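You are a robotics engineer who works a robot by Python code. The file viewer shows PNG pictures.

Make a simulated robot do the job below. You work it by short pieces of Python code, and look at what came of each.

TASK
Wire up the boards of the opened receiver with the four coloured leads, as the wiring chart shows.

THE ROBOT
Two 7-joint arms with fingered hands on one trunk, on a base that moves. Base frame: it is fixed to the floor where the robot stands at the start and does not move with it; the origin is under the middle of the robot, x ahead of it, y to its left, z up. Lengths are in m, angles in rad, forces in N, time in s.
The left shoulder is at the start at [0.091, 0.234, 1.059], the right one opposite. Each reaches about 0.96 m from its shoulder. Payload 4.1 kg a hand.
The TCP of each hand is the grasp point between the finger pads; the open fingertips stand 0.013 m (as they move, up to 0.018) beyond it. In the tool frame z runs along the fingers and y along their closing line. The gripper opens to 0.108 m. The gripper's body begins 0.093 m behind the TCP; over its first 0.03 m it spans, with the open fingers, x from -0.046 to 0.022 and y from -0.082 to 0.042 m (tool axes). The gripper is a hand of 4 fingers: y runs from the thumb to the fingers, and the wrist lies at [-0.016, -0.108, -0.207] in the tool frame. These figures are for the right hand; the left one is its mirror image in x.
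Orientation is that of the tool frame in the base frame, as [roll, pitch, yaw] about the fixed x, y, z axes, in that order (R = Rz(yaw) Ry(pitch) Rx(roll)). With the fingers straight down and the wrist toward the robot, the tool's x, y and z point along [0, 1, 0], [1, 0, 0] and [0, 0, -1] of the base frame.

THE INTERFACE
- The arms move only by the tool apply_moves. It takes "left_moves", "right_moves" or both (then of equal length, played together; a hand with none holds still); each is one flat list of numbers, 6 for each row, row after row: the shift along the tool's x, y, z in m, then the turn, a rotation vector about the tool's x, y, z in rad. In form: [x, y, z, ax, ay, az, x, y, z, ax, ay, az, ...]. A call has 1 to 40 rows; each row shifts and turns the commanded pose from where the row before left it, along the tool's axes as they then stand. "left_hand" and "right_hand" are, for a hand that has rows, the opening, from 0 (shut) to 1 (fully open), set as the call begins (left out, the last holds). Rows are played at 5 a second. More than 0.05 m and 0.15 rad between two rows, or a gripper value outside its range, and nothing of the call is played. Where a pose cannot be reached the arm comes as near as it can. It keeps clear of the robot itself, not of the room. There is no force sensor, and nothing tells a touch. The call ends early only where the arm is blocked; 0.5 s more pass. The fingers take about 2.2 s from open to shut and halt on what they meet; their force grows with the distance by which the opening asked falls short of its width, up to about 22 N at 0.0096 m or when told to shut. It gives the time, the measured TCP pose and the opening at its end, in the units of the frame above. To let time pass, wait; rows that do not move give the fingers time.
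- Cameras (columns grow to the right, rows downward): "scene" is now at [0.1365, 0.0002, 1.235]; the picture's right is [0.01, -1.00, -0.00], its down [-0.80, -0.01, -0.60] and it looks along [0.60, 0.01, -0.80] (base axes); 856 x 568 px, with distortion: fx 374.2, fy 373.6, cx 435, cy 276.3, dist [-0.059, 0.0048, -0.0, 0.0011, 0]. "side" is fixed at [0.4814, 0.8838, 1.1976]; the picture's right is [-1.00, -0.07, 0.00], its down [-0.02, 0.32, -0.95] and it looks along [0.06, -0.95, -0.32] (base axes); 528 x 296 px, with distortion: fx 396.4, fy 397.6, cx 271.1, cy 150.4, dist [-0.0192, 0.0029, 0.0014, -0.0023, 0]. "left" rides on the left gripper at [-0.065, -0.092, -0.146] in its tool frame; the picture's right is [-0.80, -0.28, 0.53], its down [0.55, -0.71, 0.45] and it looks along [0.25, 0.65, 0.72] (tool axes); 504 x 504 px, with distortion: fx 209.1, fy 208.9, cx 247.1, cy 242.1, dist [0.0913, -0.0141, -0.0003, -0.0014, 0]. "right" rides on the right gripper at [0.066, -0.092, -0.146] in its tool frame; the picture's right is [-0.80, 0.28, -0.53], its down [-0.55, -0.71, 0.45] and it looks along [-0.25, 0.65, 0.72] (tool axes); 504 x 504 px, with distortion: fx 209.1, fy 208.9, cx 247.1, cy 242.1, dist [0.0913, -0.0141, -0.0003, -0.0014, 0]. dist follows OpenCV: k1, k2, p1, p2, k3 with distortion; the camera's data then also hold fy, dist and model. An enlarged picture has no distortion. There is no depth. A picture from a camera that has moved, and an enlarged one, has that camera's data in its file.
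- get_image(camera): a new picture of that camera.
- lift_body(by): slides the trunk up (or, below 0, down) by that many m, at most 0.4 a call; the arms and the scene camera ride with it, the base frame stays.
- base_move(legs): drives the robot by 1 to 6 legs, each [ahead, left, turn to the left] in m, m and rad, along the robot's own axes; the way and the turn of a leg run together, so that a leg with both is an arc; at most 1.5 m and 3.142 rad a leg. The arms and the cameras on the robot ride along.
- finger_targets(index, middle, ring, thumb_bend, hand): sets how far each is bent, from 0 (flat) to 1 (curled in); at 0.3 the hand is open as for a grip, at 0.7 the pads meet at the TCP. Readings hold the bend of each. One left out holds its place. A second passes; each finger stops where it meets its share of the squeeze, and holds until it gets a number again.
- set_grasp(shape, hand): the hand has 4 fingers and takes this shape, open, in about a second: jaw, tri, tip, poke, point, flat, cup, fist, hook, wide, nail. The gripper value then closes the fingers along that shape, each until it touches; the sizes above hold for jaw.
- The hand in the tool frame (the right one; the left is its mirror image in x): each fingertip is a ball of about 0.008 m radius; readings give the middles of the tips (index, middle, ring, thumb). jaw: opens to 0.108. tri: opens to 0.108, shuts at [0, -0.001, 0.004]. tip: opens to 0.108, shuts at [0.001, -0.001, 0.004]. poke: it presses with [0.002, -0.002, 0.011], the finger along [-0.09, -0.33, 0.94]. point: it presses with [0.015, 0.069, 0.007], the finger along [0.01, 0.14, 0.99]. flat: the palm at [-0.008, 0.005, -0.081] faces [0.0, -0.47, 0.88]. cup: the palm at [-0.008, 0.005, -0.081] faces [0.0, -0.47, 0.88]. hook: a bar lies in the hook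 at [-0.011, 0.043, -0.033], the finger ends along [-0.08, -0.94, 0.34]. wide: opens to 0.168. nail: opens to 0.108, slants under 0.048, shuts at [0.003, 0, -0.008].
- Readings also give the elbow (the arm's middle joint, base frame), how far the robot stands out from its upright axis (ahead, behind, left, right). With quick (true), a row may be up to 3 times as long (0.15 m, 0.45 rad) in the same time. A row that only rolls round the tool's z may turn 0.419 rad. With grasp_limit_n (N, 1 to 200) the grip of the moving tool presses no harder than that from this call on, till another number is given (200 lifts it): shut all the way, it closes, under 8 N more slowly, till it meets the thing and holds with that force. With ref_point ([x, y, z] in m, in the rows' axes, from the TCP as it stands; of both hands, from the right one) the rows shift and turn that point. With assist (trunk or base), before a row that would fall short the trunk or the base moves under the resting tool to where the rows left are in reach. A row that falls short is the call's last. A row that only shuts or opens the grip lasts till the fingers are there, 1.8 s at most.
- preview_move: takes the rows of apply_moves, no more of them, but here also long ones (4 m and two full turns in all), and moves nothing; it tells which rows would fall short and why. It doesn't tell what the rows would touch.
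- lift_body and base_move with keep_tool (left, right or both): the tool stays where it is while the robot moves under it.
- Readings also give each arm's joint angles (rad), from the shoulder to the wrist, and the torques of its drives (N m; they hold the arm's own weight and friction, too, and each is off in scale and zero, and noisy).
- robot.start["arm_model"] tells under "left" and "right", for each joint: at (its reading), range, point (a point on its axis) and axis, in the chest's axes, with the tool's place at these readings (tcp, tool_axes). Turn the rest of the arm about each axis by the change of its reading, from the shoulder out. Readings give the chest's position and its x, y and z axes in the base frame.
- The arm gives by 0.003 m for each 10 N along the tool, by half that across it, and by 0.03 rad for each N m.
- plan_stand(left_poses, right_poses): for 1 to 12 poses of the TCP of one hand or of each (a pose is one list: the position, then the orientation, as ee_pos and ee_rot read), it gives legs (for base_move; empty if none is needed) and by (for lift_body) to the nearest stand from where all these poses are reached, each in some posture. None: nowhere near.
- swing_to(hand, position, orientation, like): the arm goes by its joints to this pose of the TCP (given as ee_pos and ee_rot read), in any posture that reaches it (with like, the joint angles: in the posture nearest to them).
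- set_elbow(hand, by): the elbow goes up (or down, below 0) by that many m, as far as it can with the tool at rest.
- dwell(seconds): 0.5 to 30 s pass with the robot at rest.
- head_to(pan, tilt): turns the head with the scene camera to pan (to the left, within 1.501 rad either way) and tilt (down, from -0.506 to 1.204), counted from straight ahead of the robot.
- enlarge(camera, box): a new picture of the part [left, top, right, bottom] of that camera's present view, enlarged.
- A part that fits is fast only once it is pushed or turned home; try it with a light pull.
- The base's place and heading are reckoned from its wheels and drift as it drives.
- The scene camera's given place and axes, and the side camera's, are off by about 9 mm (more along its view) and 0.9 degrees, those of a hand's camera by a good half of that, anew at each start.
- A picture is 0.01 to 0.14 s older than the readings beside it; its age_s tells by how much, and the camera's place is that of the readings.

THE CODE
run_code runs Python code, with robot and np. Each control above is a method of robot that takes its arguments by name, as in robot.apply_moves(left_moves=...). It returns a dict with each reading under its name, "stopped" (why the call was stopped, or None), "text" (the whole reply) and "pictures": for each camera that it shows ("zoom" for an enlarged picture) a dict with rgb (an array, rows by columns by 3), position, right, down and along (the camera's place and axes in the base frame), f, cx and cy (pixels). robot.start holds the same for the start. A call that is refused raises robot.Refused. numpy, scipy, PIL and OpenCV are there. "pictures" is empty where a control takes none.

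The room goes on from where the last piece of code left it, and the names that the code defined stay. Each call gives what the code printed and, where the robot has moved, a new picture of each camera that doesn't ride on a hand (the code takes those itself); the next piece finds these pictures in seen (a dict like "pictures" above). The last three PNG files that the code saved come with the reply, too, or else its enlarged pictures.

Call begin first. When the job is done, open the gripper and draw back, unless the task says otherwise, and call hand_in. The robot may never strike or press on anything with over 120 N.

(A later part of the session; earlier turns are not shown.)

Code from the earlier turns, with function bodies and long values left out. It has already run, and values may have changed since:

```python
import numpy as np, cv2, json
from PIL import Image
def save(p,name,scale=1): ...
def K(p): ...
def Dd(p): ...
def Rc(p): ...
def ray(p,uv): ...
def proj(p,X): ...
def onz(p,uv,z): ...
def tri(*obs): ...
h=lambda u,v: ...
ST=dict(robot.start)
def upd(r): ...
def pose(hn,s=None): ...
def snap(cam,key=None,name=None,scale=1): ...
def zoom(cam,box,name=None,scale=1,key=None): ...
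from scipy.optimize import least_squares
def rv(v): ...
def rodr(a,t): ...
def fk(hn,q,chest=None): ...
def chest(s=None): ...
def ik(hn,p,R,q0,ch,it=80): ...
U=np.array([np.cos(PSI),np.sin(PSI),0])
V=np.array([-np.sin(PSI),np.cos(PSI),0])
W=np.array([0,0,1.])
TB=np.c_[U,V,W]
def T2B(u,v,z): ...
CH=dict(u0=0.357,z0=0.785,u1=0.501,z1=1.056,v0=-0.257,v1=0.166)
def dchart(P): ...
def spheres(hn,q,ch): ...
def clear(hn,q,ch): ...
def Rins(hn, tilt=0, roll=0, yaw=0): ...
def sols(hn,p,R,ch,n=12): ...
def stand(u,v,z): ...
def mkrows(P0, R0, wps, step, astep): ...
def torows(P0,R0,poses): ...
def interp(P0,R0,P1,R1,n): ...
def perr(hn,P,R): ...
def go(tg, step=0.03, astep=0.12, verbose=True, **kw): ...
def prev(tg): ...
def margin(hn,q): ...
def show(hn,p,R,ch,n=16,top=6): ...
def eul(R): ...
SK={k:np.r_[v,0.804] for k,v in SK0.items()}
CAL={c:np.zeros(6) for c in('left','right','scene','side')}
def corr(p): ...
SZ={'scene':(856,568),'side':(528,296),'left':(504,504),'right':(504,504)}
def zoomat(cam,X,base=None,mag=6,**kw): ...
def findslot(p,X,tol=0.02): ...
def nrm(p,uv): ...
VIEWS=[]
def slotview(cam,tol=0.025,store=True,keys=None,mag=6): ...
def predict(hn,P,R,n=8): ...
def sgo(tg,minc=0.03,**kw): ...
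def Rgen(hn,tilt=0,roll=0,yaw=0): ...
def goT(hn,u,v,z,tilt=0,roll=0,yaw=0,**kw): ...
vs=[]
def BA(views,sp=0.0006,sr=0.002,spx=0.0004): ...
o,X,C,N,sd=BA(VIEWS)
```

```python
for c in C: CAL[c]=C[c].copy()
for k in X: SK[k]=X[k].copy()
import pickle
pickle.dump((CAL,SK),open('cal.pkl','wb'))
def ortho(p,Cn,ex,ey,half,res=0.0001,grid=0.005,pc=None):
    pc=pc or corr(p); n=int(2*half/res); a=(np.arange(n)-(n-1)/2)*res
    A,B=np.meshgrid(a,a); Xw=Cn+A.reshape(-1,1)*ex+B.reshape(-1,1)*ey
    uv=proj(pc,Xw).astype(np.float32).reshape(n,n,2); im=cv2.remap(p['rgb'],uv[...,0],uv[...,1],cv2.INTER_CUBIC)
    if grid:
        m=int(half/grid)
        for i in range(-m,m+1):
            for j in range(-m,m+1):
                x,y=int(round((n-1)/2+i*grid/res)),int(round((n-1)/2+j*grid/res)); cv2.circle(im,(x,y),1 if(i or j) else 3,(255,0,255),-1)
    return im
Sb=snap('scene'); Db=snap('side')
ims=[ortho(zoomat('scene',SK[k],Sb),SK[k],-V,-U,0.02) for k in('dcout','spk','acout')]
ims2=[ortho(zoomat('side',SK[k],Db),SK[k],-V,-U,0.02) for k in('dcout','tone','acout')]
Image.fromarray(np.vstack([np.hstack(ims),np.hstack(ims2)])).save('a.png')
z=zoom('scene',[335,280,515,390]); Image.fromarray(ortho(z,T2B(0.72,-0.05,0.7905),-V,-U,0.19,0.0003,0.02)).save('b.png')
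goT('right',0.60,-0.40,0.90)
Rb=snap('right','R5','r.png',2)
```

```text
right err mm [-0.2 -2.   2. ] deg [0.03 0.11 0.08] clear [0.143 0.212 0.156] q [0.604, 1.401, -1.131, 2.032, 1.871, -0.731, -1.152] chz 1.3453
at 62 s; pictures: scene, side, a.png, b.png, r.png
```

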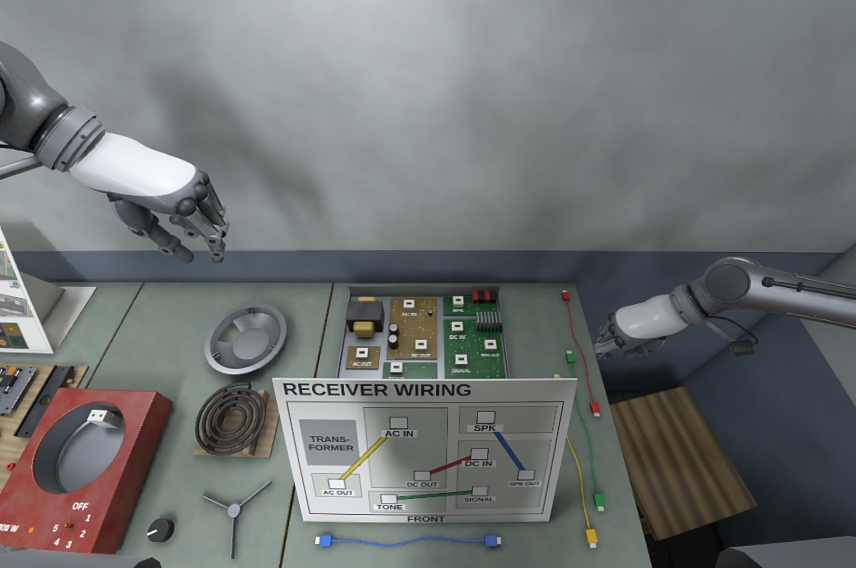

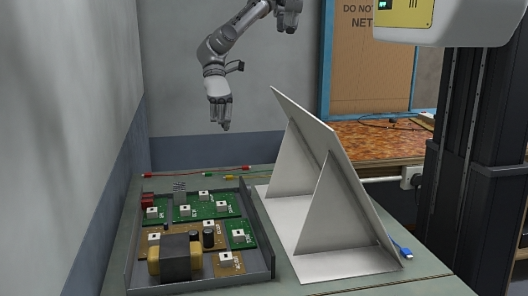

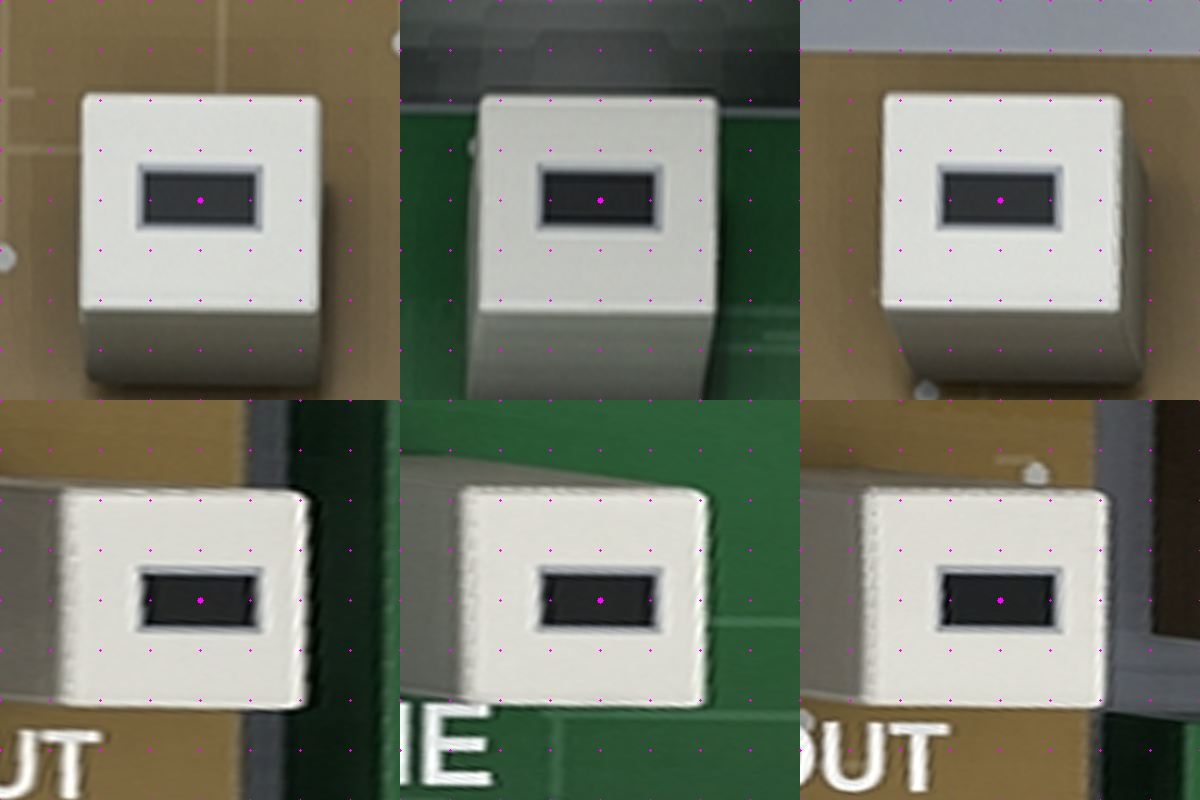

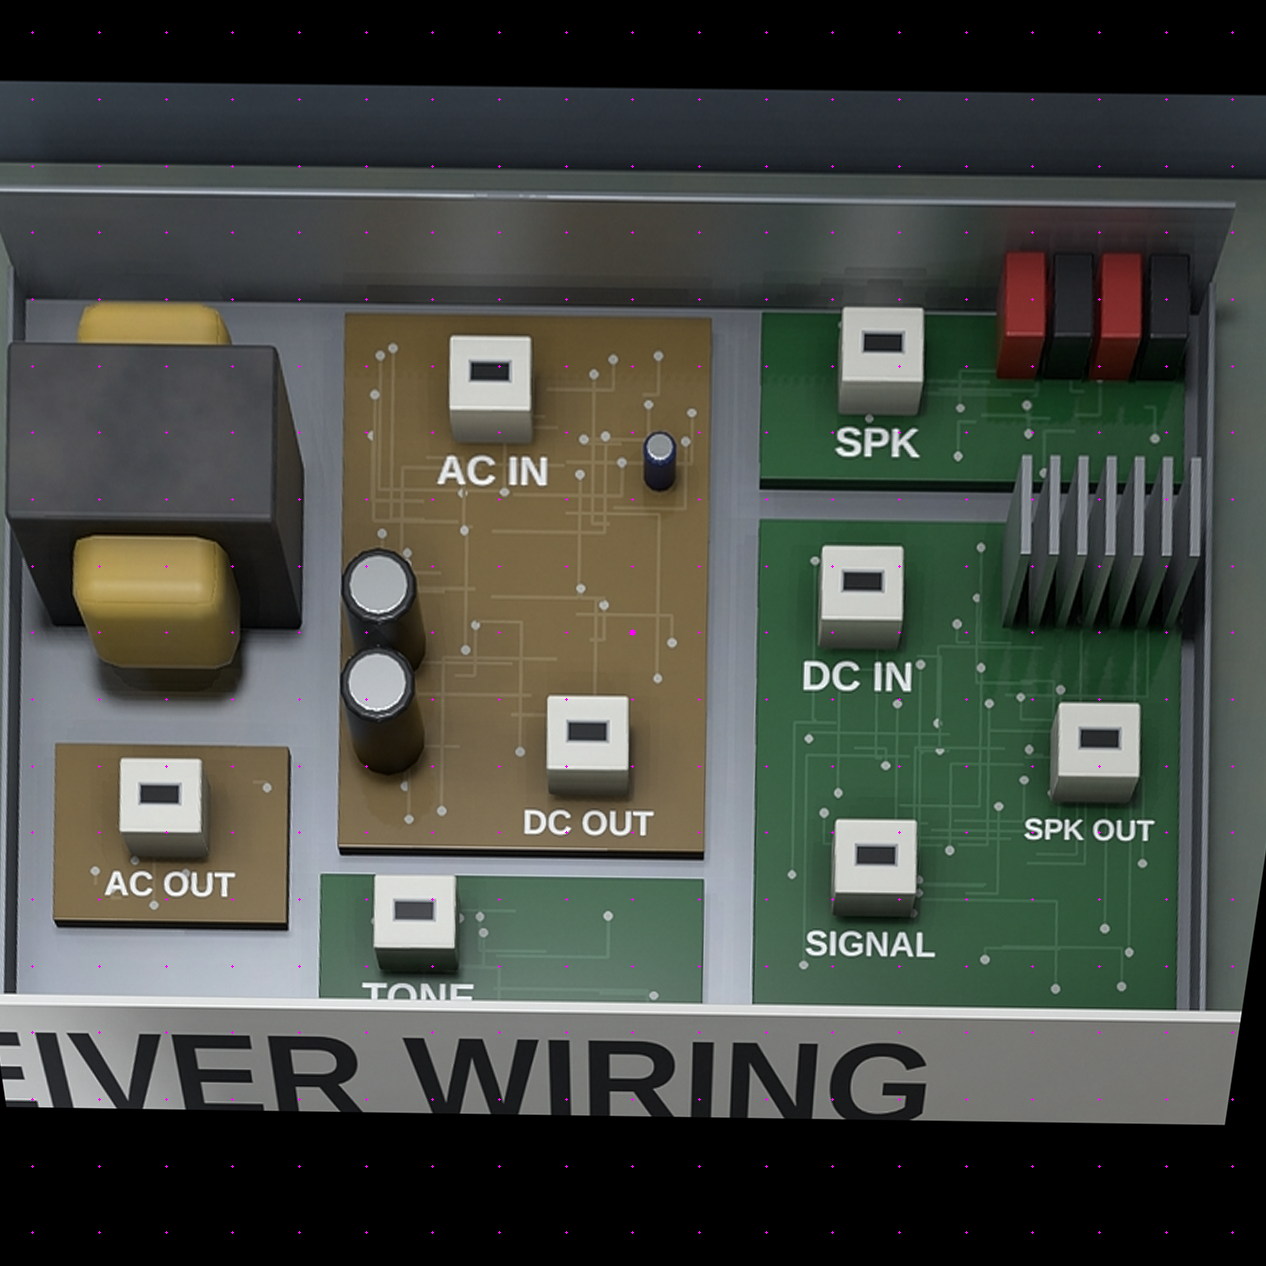

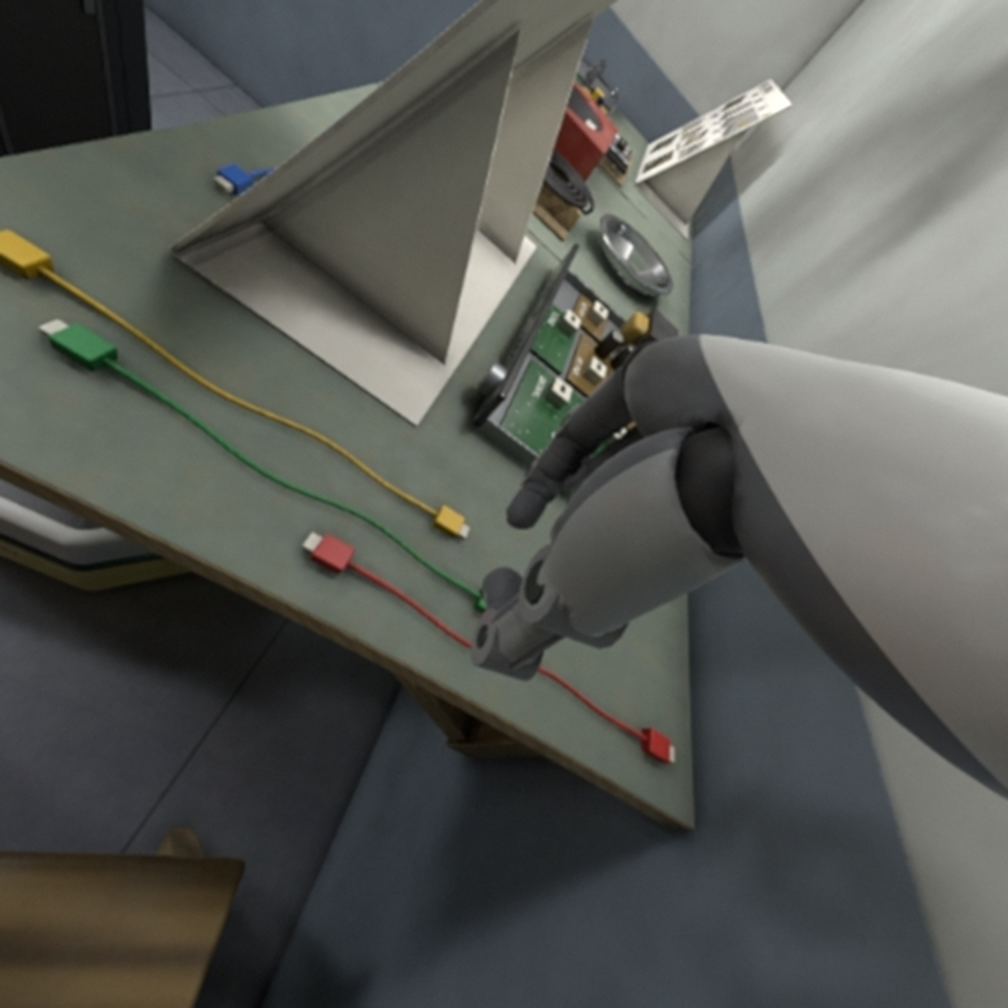

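```python
PSI=np.radians(17.27)
U=np.array([np.cos(PSI),np.sin(PSI),0]);V=np.array([-np.sin(PSI),np.cos(PSI),0]);TB=np.c_[U,V,W]
CH.update(v0=-0.255,v1=0.17)
Sb=snap('scene');Db=snap('side')
Xr,e=tri((corr(Rb),h(333,552)),(corr(Sb),(595,410)));print(Xr@TB,e)
print('corner',tri((corr(Rb),h(694,827)),(corr(Sb),(575,284)))[0]@TB)
zr=zoomat('right',Xr,Rb,mag=10,name='a.png',scale=2);zs=zoomat('scene',Xr,Sb,mag=12,name='b.png');zd=zoomat('side',Xr,Db,mag=12,name='c.png',scale=2)
```

```text
[ 0.5457 -0.3796  0.7843] [0.0022, 0.0022]
corner [ 0.8627 -0.4135  0.7825]
at 62 s; pictures: a.png, b.png, c.png
```

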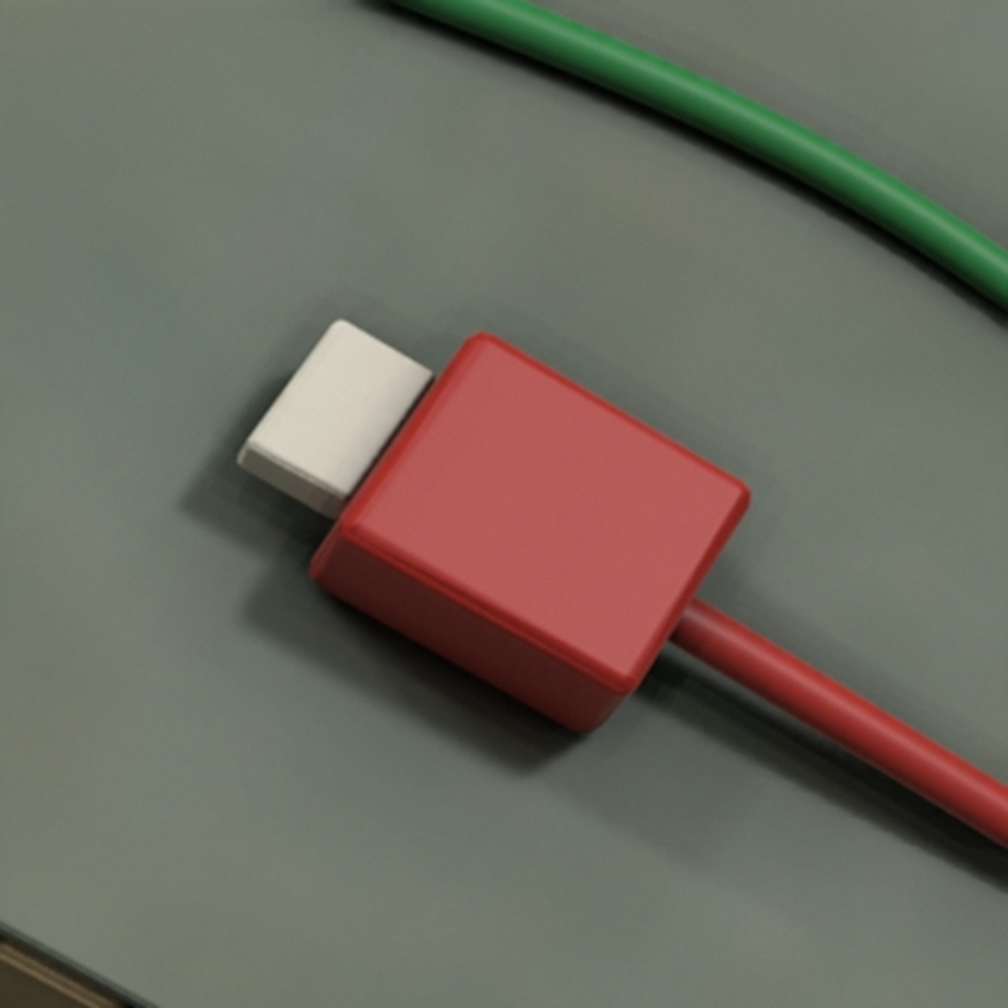

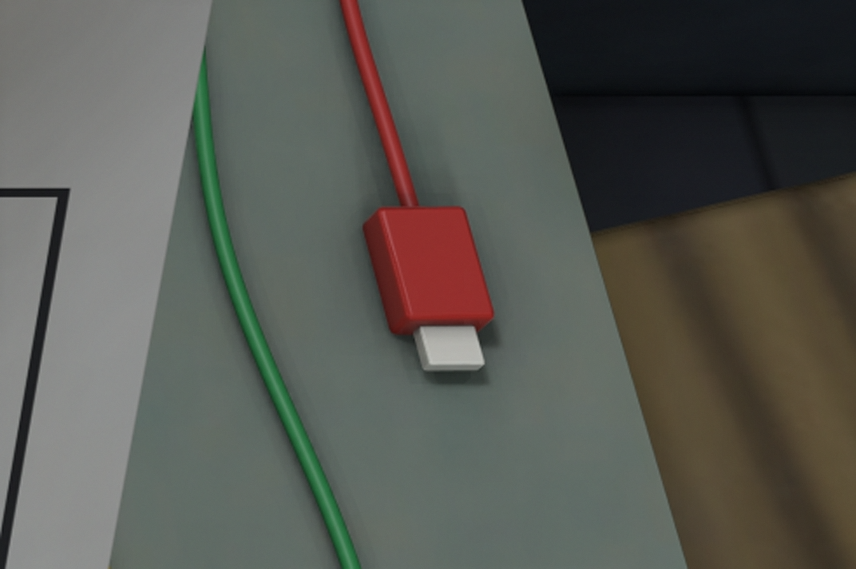

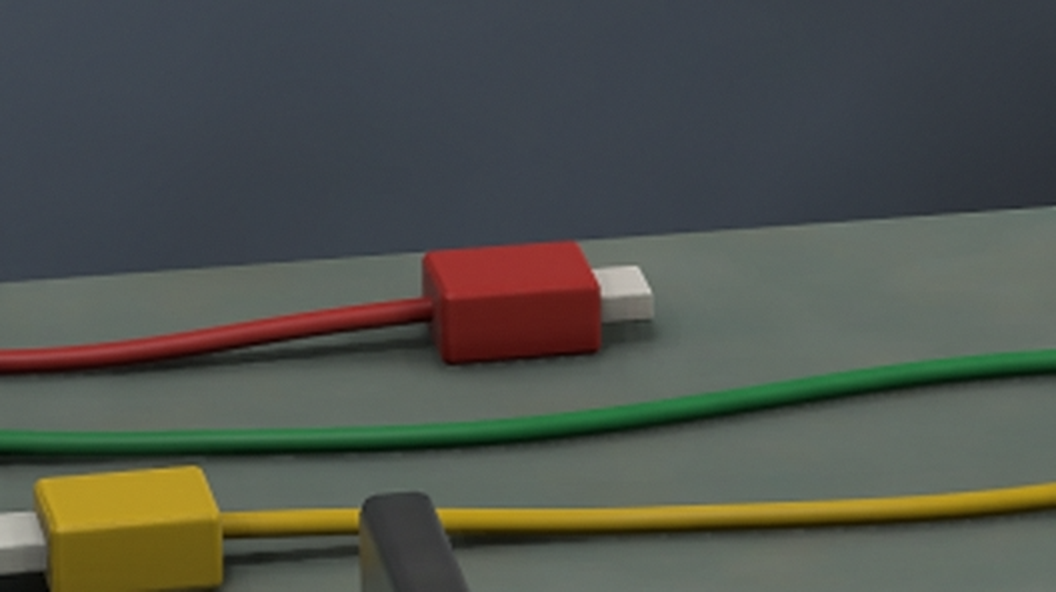

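```python
# plug frame: x toward tongue, y width, z thickness; origin body centre. Here x=-U, z=up, y=-V
obs=[(zr,h(478,330),'b',1,-1,1),(zr,h(752,493),'b',-1,-1,1),(zr,h(627,695),'b',-1,1,1),(zr,h(340,525),'b',1,1,1),(zr,h(308,573),'b',1,1,-1),(zr,h(585,735),'b',-1,1,-1),(zr,h(340,318),'t',1,-1,1),(zr,h(246,440),'t',1,1,1),(zr,h(236,460),'t',1,1,-1),
(zs,(380,207),'b',-1,-1,1),(zs,(465,207),'b',-1,1,1),(zs,(495,317),'b',1,1,1),(zs,(407,319),'b',1,-1,1),(zs,(362,226),'b',-1,-1,-1),(zs,(391,336),'b',1,-1,-1),(zs,(427,365),'t',1,-1,1),(zs,(485,364),'t',1,1,1),(zs,(421,371),'t',1,-1,-1),
(zd,h(423,253),'b',-1,1,1),(zd,h(580,240),'b',1,1,1),(zd,h(600,287),'b',1,-1,1),(zd,h(441,298),'b',-1,-1,1),(zd,h(445,365),'b',-1,-1,-1),(zd,h(601,352),'b',1,-1,-1),(zd,h(639,265),'t',1,1,1),(zd,h(652,292),'t',1,-1,1),(zd,h(653,318),'t',1,-1,-1)]
Rp0=np.c_[-U,-V,W]
def f(x):
    P=x[:3];R=Rp0@rv(x[3:6]);L,Wd,T,l,w,t=x[6:12];out=[];sh={id(zr):x[12:15],id(zs):x[15:18],id(zd):x[18:21]}
    for p,uv,kd,a,b,c in obs:
        q=np.array([a*L/2,b*Wd/2,c*T/2]) if kd=='b' else np.array([L/2+l,b*w/2,c*t/2])
        out+=list(proj(corr(p),P+R@q+sh[id(p)])[0]-uv)
    return np.r_[out,x[12:]/0.001]
s=least_squares(f,np.r_[Xr,0,0,0,0.025,0.018,0.011,0.009,0.012,0.004,np.zeros(9)],x_scale=0.001)
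print(s.x[:3]@TB,np.degrees(s.x[3:6]),s.x[6:12]*1000,s.x[12:].reshape(3,3)@TB*1000,np.abs(s.fun).max(),s.fun.std())
```

```text
[ 0.5478 -0.3804  0.7841] [ 0.8936 -0.4449 -0.28  ] [19.4656 15.1719  8.8888  7.1546  9.8326  3.2901] [[ 0.8231  0.4964 -0.3713]
 [-0.455  -0.5489  0.2437]
 [-0.3681  0.0525  0.1277]] 1.589610186377854 0.6928260333120654
at 62 s; pictures: none, as the robot has not moved
```

```python
ZT=0.7797
Pr=s.x[:3].copy()
goT('right',0.5478,-0.3804,0.82,right_hand=0.26)
print(ST['right_fingertips'],ST['right_finger_gap'])
def redc(p):
    im=p['rgb'].astype(float); m=(im[...,0]>1.6*im[...,1])&(im[...,0]>60); m=cv2.morphologyEx(m.astype(np.uint8),cv2.MORPH_OPEN,np.ones((25,25),np.uint8))
    yy,xx=np.nonzero(m); return np.array([xx.mean(),yy.mean()])
Rb=snap('right','R6','r.png',2); uv=proj(corr(Rb),Pr)[0]; box=[uv[0]-42,uv[1]-42,uv[0]+42,uv[1]+42]
for d in [(0,0,0)]*4+[(0.0005,0,0)]*3+[(-0.0005,0,0)]*3+[(0,0.0005,0)]*2+[(0,-0.0005,0)]*2:
    upd(robot.apply_moves(right_moves=list(d)+[0,0,0])); z=zoom('right',box)
    print(d,(np.array(ST['right_ee_pos'])@TB*1000).round(1),ST['right_ee_rot'],redc(z).round(1),ST['t'])
save(z,'a.png',2)
```

```text
right err mm [-1.1  1.3 -0.3] deg [ 0.21 -0.   -0.45] clear [0.123 0.266 0.073] q [0.456, 1.326, -1.222, 2.042, 1.648, -0.559, -1.094] chz 1.3453
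[[0.0007, 0.0218, -0.0066], [-0.0097, -0.004, -0.0509], [-0.027, -0.0073, -0.0603], [-0.0001, -0.0228, -0.0088]] 0.027
(0, 0, 0) [ 546.9 -378.6  819.6] [3.138, 0.0, -2.846] [246.3 253.9] 63.9
(0, 0, 0) [ 546.8 -378.8  819.9] [3.138, 0.0, -2.846] [246. 254.] 64.3
(0, 0, 0) [ 546.8 -378.8  820. ] [3.138, 0.0, -2.846] [245.6 255.8] 64.6
(0, 0, 0) [ 546.8 -378.8  820. ] [3.138, 0.0, -2.846] [245.4 256.2] 64.9
(0.0005, 0, 0) [ 546.8 -378.8  820. ] [3.14, 0.0, -2.846] [246.2 253. ] 65.2
(0.0005, 0, 0) [ 546.8 -378.8  820. ] [3.14, 0.0, -2.846] [245.9 254.5] 65.5
(0.0005, 0, 0) [ 546.8 -378.8  820. ] [3.138, 0.0, -2.846] [246.1 253.5] 65.8
(-0.0005, 0, 0) [ 546.8 -378.9  819.3] [3.138, 0.0, -2.846] [247.4 252.5] 66.2
(-0.0005, 0, 0) [ 549.2 -378.2  819.2] [3.14, 0.0, -2.846] [242.1 256.2] 66.9
(-0.0005, 0, 0) [ 549.3 -380.1  819. ] [3.138, 0.0, -2.846] [243.8 245.7] 67.4
(0, 0.0005, 0) [ 549.3 -380.   819. ] [3.138, 0.0, -2.846] [242.9 247.4] 67.7
(0, 0.0005, 0) [ 547.7 -379.3  819.1] [3.138, 0.0, -2.846] [242.9 250.5] 68.1
(0, -0.0005, 0) [ 547.6 -379.4  819.2] [3.138, 0.0, -2.846] [243.1 250.7] 68.4
(0, -0.0005, 0) [ 547.6 -378.5  819.7] [3.138, 0.002, -2.846] [244.7 244.9] 68.8
at 69 s; pictures: scene, side, r.png, a.png
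```

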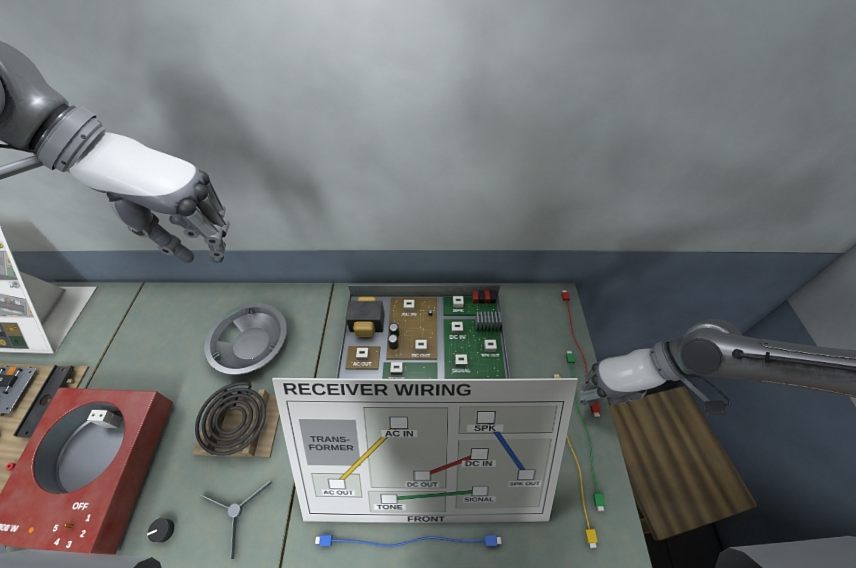

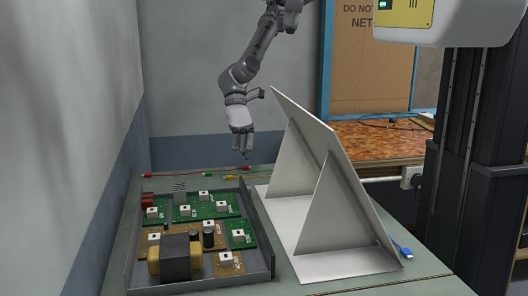

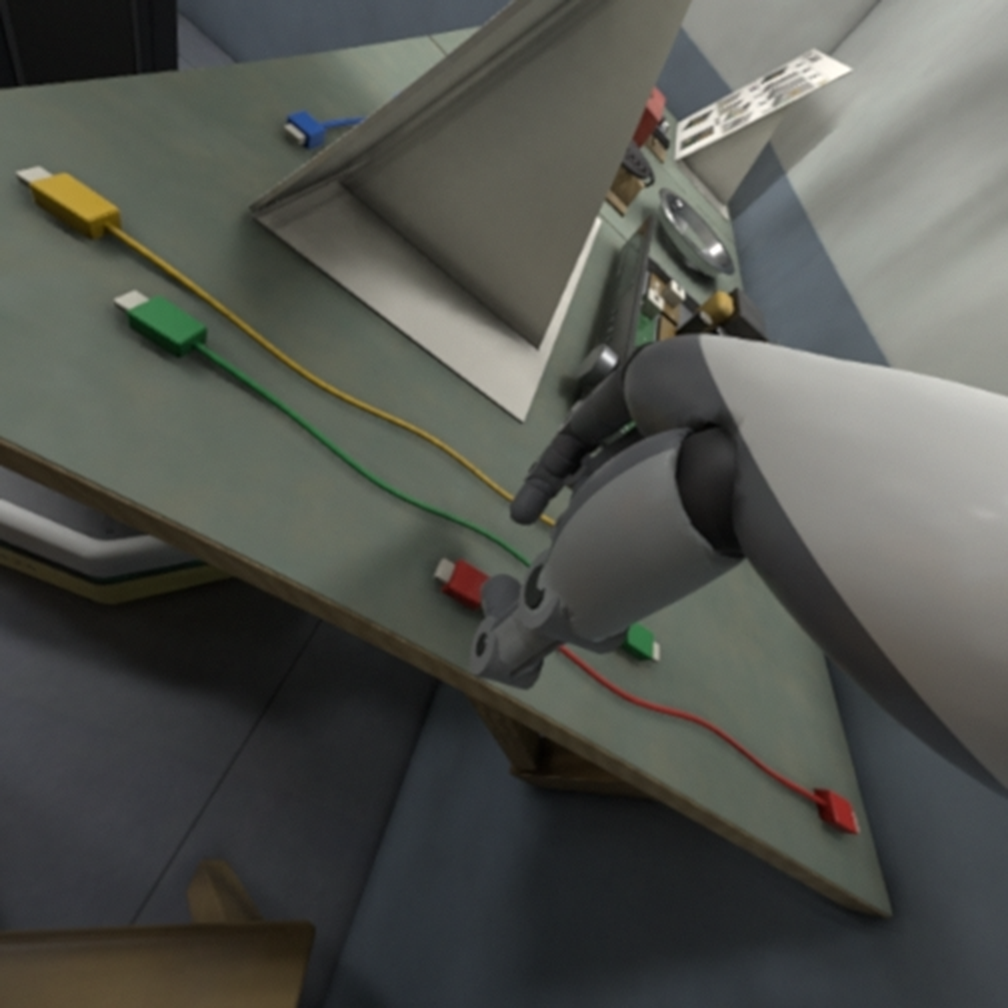

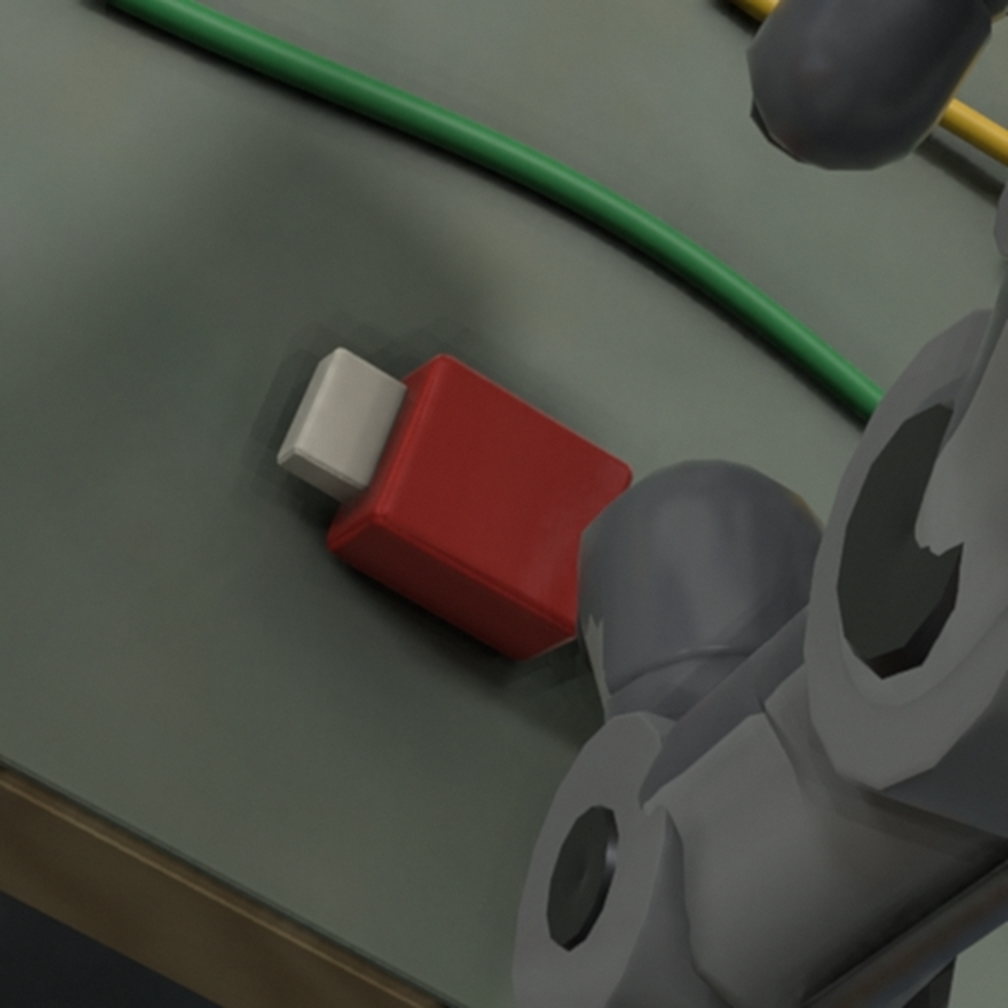

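```python
def settle(hn='right',n=3,**kw): return upd(robot.apply_moves(**{hn+'_moves':[0]*(6*n)},**kw))
def tips(hn):
    p,R=pose(hn); return np.array(ST[hn+'_fingertips'])@R.T+p
def tile(ps,hh=500):
    return np.hstack([cv2.resize(p if isinstance(p,np.ndarray) else p['rgb'],(int(hh*(p if isinstance(p,np.ndarray) else p['rgb']).shape[1]/(p if isinstance(p,np.ndarray) else p['rgb']).shape[0]),hh),interpolation=cv2.INTER_CUBIC) for p in ps])
def crop(p,X,half,out=420):
    pc=corr(p); uv=proj(pc,X)[0]; s=p['f']/((X-pc['position'])@pc['along'])*2*half/out
    M=np.array([[1/s,0,out/2-uv[0]/s],[0,1/s,out/2-uv[1]/s]]); return cv2.warpAffine(p['rgb'],M,(out,out),flags=cv2.INTER_CUBIC)
def look(X,cams,half=0.035,name='a.png',out=420):
    zs={};ts=[]
    for c in cams:
        b=snap(c); pc=corr(b); d=(X-pc['position'])@pc['along']
        if d<0.02: continue
        mag=max(1,min(8,SZ[c][1]/(b['f']/d*2*half*1.1)))
        z=zoomat(c,X,b,mag)
        if z is None: continue
        zs[c]=z; ts.append(crop(z,X,half,out))
    if name: Image.fromarray(np.hstack(ts)).save(name)
    return zs
goT('right',0.5478,-0.3799,0.7875,step=0.01); settle()
print(tips('right')[[0,3]]@TB, pose('right')[0]@TB)
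zs=look(Pr,['right','side','scene'])
```

```text
right err mm [ 2.1 -0.1 -1.3] deg [-0.21 -0.    0.12] clear [0.138 0.263 0.039] q [0.457, 1.262, -1.258, 1.953, 1.653, -0.546, -1.15] chz 1.3452
[[ 0.5491 -0.3579  0.793 ]
 [ 0.55   -0.4025  0.7954]] [ 0.5498 -0.3798  0.7865]
at 71 s; pictures: scene, side, a.png
```

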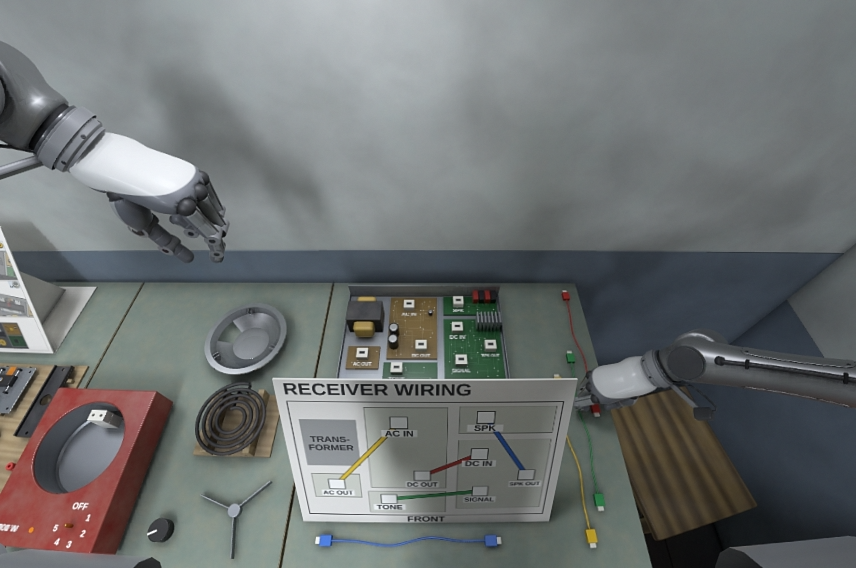

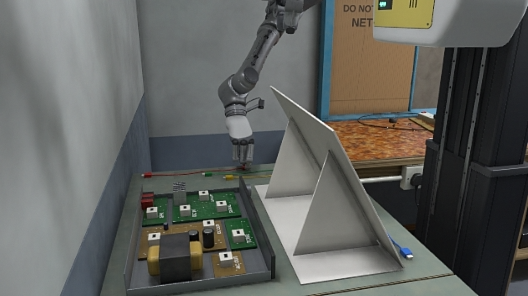

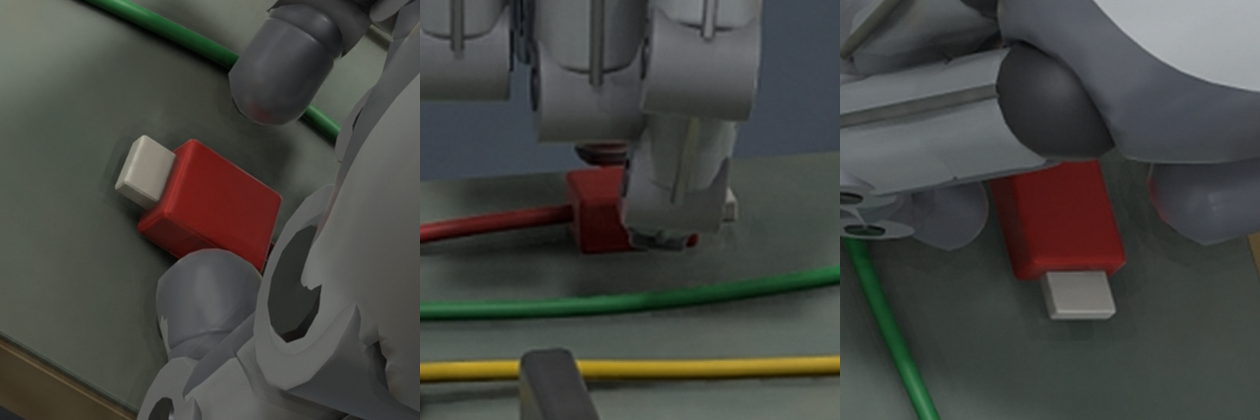

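```python
def dmove(hn,du=0,dv=0,dz=0,n=1,hold=0,**kw):
    p,R=pose(hn); d=R.T@T2B(du,dv,dz)/n
    return upd(robot.apply_moves(**{hn+'_moves':[float(x) for x in d]*0+([float(x) for x in d]+[0,0,0])*n+[0]*(6*hold)},**kw))
print(ST['right_joint torques'])
dmove('right',-0.0015,0,-0.005,n=2,hold=1)
print(tips('right')[[0,3]]@TB, pose('right')[0]@TB,ST['right_joint torques'])
settle('right',1,right_hand=0,grasp_limit_n=5); settle('right',4)
print(ST['right_finger_gap'],ST['right_fingertips'],pose('right')[0]@TB)
zs=look(Pr,['right','side','scene'],name='a.png')
dmove('right',0,0,0.016,n=2,hold=2)
print(ST['right_finger_gap'],ST['right_fingertips'],pose('right')[0]@TB)
zs=look(Pr+W*0.016,['right','side','scene'],name='b.png')
```

```text
[12.87, 14.05, 6.46, 2.83, -0.01, 0.23, 0.08]
[[ 0.5461 -0.3582  0.7894]
 [ 0.547  -0.4027  0.7918]] [ 0.5468 -0.38    0.7829] [12.29, 13.22, 6.3, 2.45, -0.12, 0.32, 0.1]
0.0105 [[0.0021, 0.015, -0.0067], [-0.009, -0.0027, -0.0604], [-0.0271, -0.0057, -0.0693], [0.0012, -0.0133, -0.0088]] [ 0.5468 -0.38    0.7829]
0.0105 [[0.0021, 0.015, -0.0067], [-0.009, -0.0027, -0.0604], [-0.0271, -0.0057, -0.0693], [0.0012, -0.0133, -0.0088]] [ 0.5469 -0.3808  0.7982]
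at 75 s; pictures: scene, side, a.png, b.png
```

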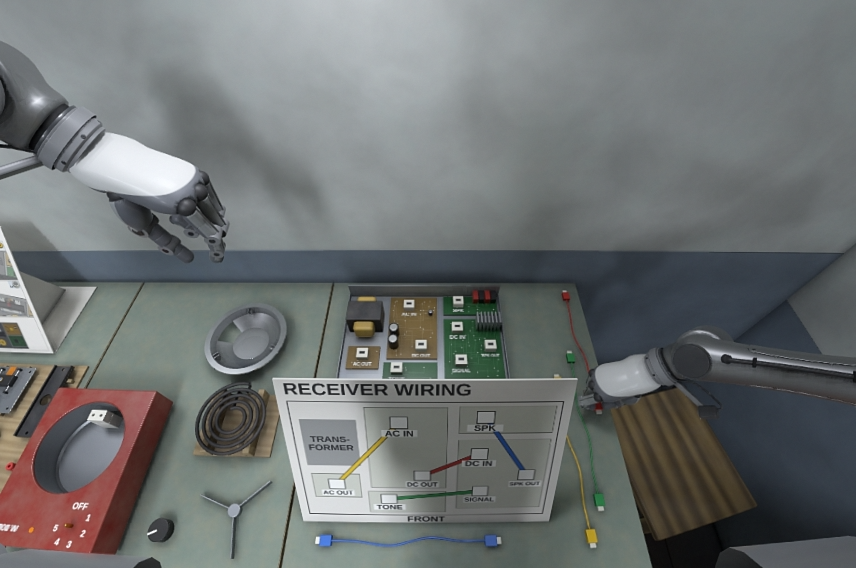

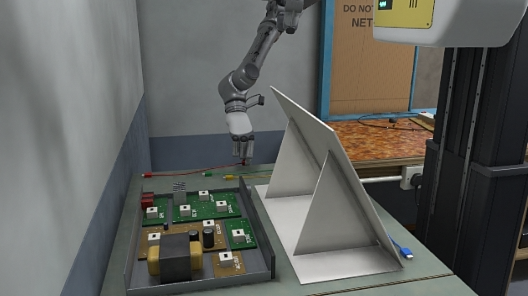

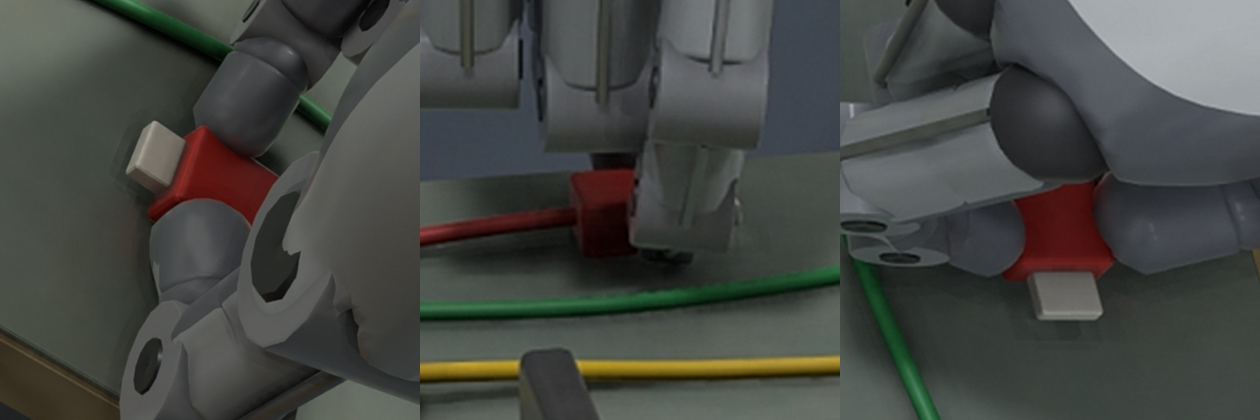

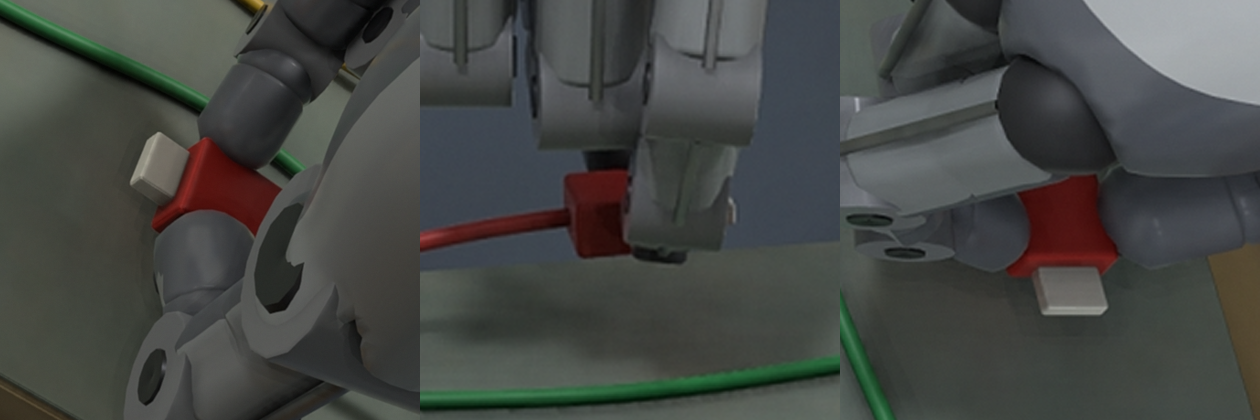

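```python
goT('right',0.57,-0.378,0.87,step=0.01)
goT('right',0.64,-0.375,0.96,step=0.012)
a=zoom('side',[110,40,330,200])
print(ST['right_finger_gap'])
goT('right',0.70,-0.37,1.03,step=0.012)
b=zoom('side',[110,40,330,200])
goT('right',0.71,-0.36,1.10,step=0.012); settle('right',8)
c=zoom('side',[110,40,330,200])
print(ST['right_finger_gap'])
Image.fromarray(np.vstack([a['rgb'],b['rgb'],c['rgb']])).save('a.png'); snap('right',None,'r.png',2);
```

```text
right err mm [ 0.1 -1.6 -0.9] deg [ 0.15  0.06 -0.22] clear [0.122 0.242 0.122] q [0.529, 1.386, -1.18, 2.096, 1.717, -0.623, -1.063] chz 1.3452
right err mm [0.7 1.4 2.6] deg [0.03 0.11 0.24] clear [0.141 0.17  0.213] q [0.714, 1.407, -1.082, 2.056, 1.899, -0.819, -1.037] chz 1.3454
0.01
right err mm [ 0.8  2.6 -0.5] deg [ 0.09  0.23 -0.05] clear [0.194 0.112 0.282] q [0.862, 1.365, -1.025, 1.937, 2.0, -0.976, -1.014] chz 1.3507
right err mm [-0.3 -3.2 -0.8] deg [ 0.09 -0.   -0.16] clear [0.222 0.103 0.351] q [0.946, 1.403, -0.953, 1.955, 2.066, -1.077, -0.944] chz 1.35
0.0106
at 86 s; pictures: scene, side, a.png, r.png
```

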